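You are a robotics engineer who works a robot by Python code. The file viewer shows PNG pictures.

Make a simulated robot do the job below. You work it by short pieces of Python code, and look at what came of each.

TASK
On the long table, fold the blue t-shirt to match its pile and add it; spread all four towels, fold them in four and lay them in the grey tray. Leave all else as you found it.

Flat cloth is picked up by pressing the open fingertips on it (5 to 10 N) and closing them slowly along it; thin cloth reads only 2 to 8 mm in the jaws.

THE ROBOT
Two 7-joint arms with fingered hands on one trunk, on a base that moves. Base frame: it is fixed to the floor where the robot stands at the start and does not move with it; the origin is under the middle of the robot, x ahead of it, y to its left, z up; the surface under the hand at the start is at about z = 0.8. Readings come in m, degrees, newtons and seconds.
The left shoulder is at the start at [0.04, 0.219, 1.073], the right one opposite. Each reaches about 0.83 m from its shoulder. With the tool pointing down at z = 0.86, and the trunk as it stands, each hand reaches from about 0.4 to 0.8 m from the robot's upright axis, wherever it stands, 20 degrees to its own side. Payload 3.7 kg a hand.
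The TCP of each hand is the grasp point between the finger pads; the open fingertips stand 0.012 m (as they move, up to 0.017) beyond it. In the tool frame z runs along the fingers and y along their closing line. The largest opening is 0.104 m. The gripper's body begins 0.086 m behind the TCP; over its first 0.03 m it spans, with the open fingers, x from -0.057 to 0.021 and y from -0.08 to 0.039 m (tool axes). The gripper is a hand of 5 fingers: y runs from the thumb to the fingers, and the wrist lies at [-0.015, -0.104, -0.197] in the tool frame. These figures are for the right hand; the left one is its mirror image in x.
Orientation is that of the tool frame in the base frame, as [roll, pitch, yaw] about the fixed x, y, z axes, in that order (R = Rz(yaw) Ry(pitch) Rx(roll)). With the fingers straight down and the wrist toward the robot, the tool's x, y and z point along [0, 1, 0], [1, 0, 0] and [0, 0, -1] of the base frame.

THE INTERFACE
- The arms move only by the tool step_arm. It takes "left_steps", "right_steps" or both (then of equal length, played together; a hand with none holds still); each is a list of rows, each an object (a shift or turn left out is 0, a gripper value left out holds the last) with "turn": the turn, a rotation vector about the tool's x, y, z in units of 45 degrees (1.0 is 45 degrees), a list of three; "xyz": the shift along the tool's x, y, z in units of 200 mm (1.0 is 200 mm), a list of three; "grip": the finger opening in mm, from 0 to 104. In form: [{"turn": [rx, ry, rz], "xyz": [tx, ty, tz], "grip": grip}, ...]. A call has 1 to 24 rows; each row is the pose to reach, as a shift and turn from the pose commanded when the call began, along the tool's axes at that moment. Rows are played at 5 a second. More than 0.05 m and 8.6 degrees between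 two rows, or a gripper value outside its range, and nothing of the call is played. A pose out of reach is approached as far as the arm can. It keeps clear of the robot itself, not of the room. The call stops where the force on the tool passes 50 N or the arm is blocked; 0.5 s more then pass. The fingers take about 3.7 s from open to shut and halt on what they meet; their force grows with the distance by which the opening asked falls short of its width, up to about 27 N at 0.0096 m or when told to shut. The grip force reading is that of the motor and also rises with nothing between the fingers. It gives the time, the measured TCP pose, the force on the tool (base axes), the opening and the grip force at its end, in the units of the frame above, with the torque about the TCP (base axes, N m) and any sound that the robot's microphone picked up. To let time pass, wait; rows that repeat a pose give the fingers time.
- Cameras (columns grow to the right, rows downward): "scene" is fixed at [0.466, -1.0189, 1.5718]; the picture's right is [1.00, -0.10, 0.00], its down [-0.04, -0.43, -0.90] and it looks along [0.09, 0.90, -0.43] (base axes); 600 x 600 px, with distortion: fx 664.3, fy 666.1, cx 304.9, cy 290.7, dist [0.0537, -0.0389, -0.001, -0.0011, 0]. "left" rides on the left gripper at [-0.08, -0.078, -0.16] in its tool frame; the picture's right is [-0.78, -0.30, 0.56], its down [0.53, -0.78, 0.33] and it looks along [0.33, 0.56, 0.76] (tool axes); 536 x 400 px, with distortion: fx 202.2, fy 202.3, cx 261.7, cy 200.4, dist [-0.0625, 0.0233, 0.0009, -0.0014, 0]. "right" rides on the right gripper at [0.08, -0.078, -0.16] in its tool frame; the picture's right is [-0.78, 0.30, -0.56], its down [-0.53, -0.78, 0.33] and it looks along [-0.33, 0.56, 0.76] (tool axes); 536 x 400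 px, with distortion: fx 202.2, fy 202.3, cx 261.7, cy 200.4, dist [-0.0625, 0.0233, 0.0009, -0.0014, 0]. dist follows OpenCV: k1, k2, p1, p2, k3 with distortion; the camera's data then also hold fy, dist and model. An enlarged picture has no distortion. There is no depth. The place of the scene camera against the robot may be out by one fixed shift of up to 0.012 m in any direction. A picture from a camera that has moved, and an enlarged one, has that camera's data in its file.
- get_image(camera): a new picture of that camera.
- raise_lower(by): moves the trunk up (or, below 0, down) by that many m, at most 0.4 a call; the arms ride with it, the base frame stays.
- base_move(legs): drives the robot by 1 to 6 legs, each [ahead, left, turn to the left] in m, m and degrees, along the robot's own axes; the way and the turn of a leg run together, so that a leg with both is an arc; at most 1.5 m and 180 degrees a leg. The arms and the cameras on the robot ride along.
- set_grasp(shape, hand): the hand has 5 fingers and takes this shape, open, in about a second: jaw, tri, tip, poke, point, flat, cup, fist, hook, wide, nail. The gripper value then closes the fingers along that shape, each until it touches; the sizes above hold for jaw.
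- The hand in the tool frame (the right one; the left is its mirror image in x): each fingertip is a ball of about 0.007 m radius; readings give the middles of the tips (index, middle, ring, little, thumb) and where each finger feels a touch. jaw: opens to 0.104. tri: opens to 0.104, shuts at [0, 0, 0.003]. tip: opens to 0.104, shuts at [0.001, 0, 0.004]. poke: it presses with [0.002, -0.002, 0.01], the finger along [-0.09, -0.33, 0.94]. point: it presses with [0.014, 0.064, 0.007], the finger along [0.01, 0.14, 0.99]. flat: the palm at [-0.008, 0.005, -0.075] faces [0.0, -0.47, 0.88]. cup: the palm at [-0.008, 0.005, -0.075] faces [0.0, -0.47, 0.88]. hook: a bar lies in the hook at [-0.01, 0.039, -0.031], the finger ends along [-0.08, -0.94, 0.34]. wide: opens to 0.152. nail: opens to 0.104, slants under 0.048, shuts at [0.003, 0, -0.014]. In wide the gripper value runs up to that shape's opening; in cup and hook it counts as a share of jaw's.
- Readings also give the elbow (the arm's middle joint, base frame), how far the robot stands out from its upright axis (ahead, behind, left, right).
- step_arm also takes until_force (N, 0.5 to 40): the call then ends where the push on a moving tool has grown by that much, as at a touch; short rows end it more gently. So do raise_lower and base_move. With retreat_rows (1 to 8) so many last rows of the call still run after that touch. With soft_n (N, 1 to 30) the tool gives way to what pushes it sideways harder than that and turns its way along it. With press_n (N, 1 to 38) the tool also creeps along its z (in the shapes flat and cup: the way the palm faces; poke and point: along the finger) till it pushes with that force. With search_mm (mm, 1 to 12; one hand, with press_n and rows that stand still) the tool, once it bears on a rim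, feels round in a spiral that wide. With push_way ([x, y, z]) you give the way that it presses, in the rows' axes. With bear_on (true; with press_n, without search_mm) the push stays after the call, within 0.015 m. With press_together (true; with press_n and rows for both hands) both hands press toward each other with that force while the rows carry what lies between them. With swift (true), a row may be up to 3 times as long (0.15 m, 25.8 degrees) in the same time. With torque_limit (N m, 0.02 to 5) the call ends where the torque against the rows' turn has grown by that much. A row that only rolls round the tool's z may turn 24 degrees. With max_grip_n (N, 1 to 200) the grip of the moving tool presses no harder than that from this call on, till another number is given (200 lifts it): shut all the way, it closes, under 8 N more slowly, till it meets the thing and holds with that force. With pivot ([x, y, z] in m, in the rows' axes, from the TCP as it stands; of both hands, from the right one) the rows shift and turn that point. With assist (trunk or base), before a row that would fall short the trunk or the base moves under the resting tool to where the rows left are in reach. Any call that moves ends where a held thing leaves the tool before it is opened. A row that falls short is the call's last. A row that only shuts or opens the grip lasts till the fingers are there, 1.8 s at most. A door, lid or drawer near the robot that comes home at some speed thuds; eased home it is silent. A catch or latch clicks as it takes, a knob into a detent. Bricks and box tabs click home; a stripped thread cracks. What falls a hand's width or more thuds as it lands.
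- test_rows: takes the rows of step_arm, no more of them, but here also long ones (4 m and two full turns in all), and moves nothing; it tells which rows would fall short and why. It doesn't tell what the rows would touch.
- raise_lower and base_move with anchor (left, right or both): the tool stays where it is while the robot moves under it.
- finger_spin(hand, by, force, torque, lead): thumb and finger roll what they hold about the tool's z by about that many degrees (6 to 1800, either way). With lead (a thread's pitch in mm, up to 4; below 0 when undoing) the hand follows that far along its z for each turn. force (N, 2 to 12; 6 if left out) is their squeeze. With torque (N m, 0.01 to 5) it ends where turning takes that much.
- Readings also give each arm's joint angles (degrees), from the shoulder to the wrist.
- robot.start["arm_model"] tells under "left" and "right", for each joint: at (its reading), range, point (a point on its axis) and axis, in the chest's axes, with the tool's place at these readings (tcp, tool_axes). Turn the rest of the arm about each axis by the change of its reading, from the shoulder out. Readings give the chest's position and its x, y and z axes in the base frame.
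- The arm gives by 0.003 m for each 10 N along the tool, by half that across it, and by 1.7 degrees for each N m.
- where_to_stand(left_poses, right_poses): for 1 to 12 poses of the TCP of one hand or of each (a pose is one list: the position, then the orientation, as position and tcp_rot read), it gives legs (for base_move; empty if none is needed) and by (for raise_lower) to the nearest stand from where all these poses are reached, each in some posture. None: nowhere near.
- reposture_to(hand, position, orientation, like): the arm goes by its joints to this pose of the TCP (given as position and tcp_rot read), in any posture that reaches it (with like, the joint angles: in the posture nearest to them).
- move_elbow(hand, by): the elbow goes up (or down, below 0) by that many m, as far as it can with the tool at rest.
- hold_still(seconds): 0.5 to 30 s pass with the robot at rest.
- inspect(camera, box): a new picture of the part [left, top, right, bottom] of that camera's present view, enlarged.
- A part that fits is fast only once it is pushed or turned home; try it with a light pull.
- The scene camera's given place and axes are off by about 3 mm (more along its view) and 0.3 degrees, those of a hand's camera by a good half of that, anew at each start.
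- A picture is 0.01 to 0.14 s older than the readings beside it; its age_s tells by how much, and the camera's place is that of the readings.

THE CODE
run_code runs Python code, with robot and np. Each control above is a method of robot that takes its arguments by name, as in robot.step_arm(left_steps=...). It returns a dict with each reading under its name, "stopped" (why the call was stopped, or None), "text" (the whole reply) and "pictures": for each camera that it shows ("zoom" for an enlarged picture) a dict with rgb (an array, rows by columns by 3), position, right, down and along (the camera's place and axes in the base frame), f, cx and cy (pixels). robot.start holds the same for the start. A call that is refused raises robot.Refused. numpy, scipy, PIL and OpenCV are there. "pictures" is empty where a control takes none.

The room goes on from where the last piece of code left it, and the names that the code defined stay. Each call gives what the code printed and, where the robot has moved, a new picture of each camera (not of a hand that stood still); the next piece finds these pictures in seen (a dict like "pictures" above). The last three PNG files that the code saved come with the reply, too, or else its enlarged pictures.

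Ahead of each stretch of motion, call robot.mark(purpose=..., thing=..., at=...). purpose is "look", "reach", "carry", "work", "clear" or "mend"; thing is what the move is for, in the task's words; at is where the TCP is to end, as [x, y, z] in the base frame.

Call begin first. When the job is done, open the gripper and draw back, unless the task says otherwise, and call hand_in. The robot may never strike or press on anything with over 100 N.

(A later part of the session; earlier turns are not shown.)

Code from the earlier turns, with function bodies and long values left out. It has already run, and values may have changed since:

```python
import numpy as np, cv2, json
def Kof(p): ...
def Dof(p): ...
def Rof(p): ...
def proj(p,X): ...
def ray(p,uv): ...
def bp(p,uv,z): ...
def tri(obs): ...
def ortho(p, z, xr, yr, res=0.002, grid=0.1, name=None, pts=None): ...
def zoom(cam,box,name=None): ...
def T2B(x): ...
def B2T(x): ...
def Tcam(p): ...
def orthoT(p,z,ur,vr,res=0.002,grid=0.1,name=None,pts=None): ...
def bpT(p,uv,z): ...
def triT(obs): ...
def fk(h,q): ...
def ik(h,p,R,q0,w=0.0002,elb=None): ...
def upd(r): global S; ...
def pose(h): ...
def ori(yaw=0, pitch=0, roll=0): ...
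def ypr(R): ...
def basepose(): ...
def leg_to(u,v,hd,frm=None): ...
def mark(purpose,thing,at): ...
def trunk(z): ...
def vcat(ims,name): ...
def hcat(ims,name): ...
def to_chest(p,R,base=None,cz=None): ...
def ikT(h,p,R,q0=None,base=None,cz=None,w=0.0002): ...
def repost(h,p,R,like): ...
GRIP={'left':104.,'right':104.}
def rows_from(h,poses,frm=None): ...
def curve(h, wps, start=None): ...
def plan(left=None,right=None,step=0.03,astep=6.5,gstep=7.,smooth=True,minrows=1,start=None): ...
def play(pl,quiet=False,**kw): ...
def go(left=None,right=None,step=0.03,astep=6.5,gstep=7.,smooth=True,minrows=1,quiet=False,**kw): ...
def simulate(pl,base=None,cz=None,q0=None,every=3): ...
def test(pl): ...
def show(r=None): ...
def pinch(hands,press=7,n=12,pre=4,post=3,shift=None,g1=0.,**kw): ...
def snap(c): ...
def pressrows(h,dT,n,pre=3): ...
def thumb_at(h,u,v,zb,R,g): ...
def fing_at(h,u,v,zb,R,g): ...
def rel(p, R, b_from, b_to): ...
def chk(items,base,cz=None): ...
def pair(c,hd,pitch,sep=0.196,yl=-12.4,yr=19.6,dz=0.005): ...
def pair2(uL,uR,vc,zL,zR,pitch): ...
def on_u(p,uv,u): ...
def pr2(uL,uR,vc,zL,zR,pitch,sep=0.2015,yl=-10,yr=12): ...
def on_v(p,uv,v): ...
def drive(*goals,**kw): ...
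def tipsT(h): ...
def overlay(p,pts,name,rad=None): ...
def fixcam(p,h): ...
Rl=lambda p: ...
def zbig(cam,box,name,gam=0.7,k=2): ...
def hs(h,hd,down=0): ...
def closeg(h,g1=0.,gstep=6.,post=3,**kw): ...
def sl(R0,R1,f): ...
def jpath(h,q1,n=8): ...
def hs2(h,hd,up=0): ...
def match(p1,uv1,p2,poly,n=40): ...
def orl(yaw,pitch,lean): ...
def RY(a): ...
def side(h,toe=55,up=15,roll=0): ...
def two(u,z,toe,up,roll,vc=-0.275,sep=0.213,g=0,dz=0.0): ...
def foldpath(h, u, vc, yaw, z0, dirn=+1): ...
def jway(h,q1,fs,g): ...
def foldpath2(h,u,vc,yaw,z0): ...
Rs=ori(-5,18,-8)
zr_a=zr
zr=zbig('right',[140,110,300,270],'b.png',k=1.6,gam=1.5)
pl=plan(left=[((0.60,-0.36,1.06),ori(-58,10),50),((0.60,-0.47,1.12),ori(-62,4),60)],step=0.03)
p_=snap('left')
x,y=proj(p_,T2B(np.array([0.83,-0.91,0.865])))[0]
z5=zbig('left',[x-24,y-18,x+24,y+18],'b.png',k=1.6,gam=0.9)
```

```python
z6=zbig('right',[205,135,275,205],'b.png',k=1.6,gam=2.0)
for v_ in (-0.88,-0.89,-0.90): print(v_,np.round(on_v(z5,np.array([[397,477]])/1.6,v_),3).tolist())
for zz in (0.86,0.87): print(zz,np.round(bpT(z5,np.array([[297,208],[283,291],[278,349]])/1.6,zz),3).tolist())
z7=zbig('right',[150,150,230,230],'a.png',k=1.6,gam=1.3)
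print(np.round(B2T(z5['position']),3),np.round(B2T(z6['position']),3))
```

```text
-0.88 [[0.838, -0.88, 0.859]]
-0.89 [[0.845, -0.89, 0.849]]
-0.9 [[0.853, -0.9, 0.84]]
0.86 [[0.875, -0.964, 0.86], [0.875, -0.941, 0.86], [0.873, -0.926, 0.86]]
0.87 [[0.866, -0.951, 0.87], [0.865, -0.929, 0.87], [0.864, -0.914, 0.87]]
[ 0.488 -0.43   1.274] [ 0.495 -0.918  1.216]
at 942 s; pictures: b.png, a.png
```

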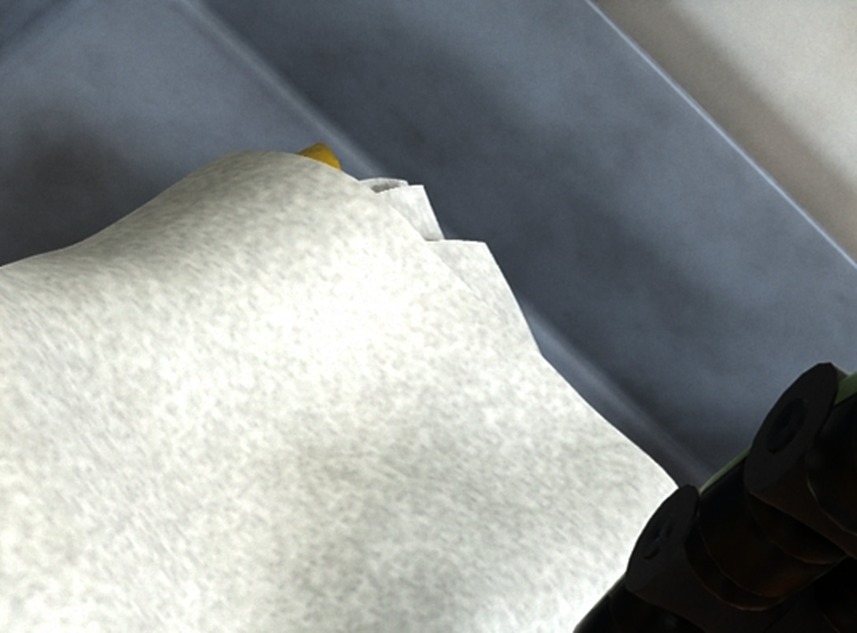

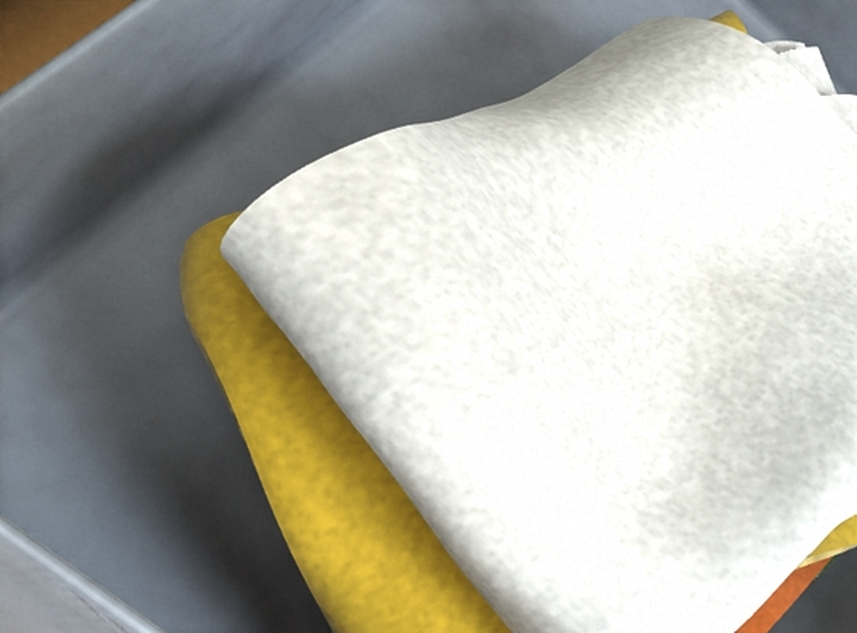

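```python
zl=zbig('left',[200,30,420,300],'a.png',k=2,gam=0.85)
C=orthoT(snap('left'),0.872,(0.5,0.97),(-1.13,-0.40),0.0008,0.05,name='b.png')
show()
```

```text
L [ 0.6    -0.4698  1.1203] [-61.9   3.8   0. ] F [ 0.5 -0.1 -0.1] open 0.0588 gf 0.1 q [ 73  34 -39  90  84 -90 -14] elb [ 0.37 -0.21  1.13]
R [ 0.5895 -0.985   1.0584] [ 7.9  2.4 -0.2] F [ 0.3  0.4 -0.3] open 0.0612 gf 0.1 q [ 123   74 -119  101   86  -54   21] elb [ 0.2  -1.12  1.24]
t 942.2 base [ 0.073 -0.602  0.1  ] chest z 1.1942 out [0.6, 0.32, 0.46, 0.59]
at 942 s; pictures: a.png, b.png
```

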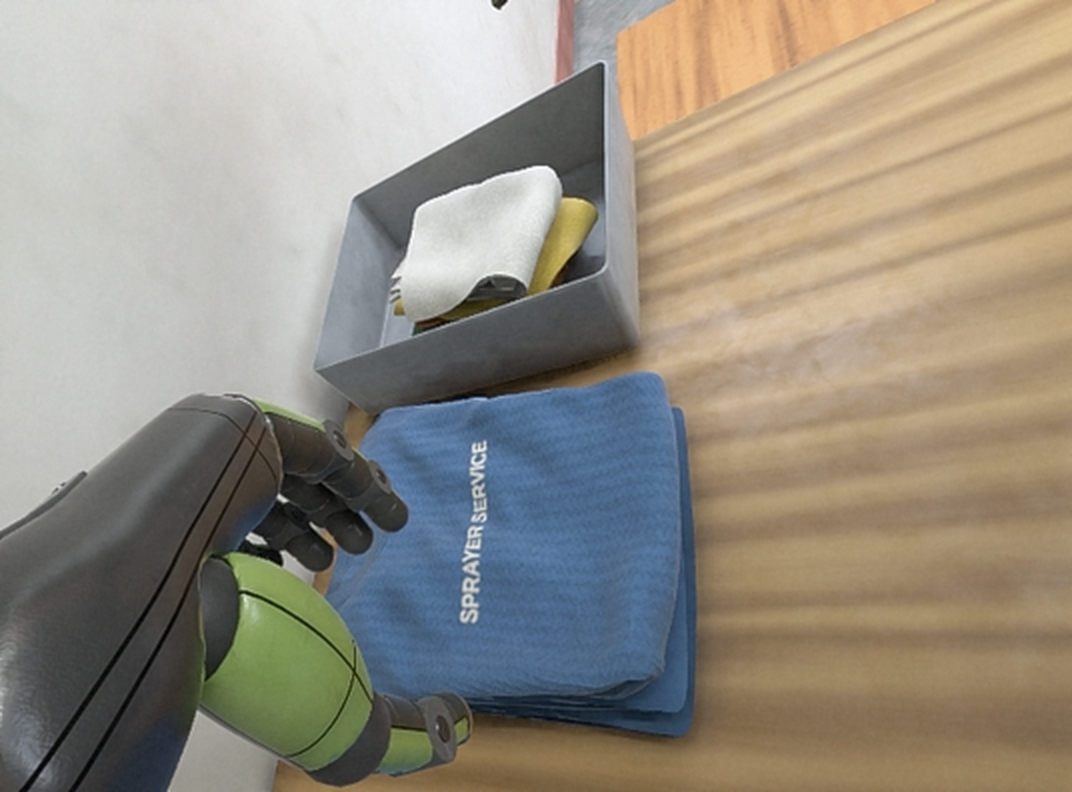

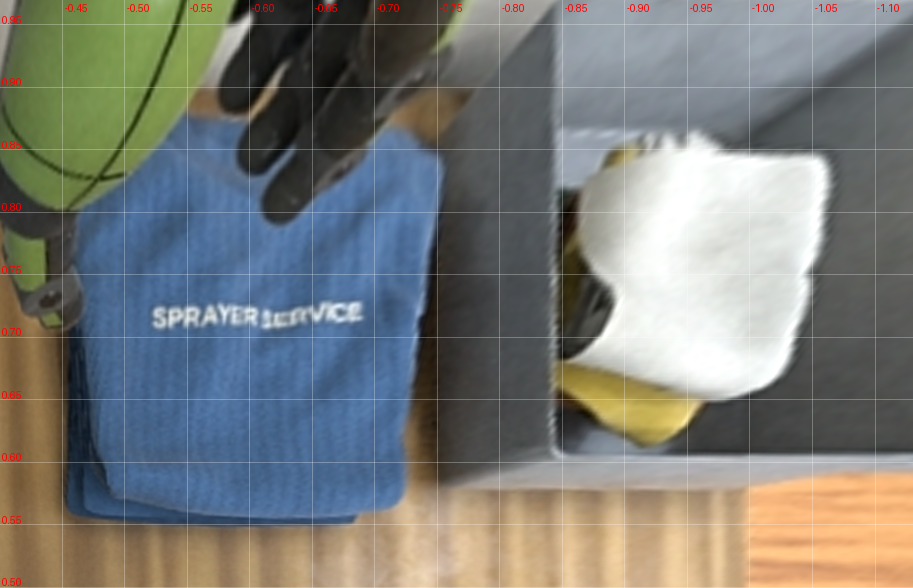

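Request:
hand_in()

```text
Handed in.
```

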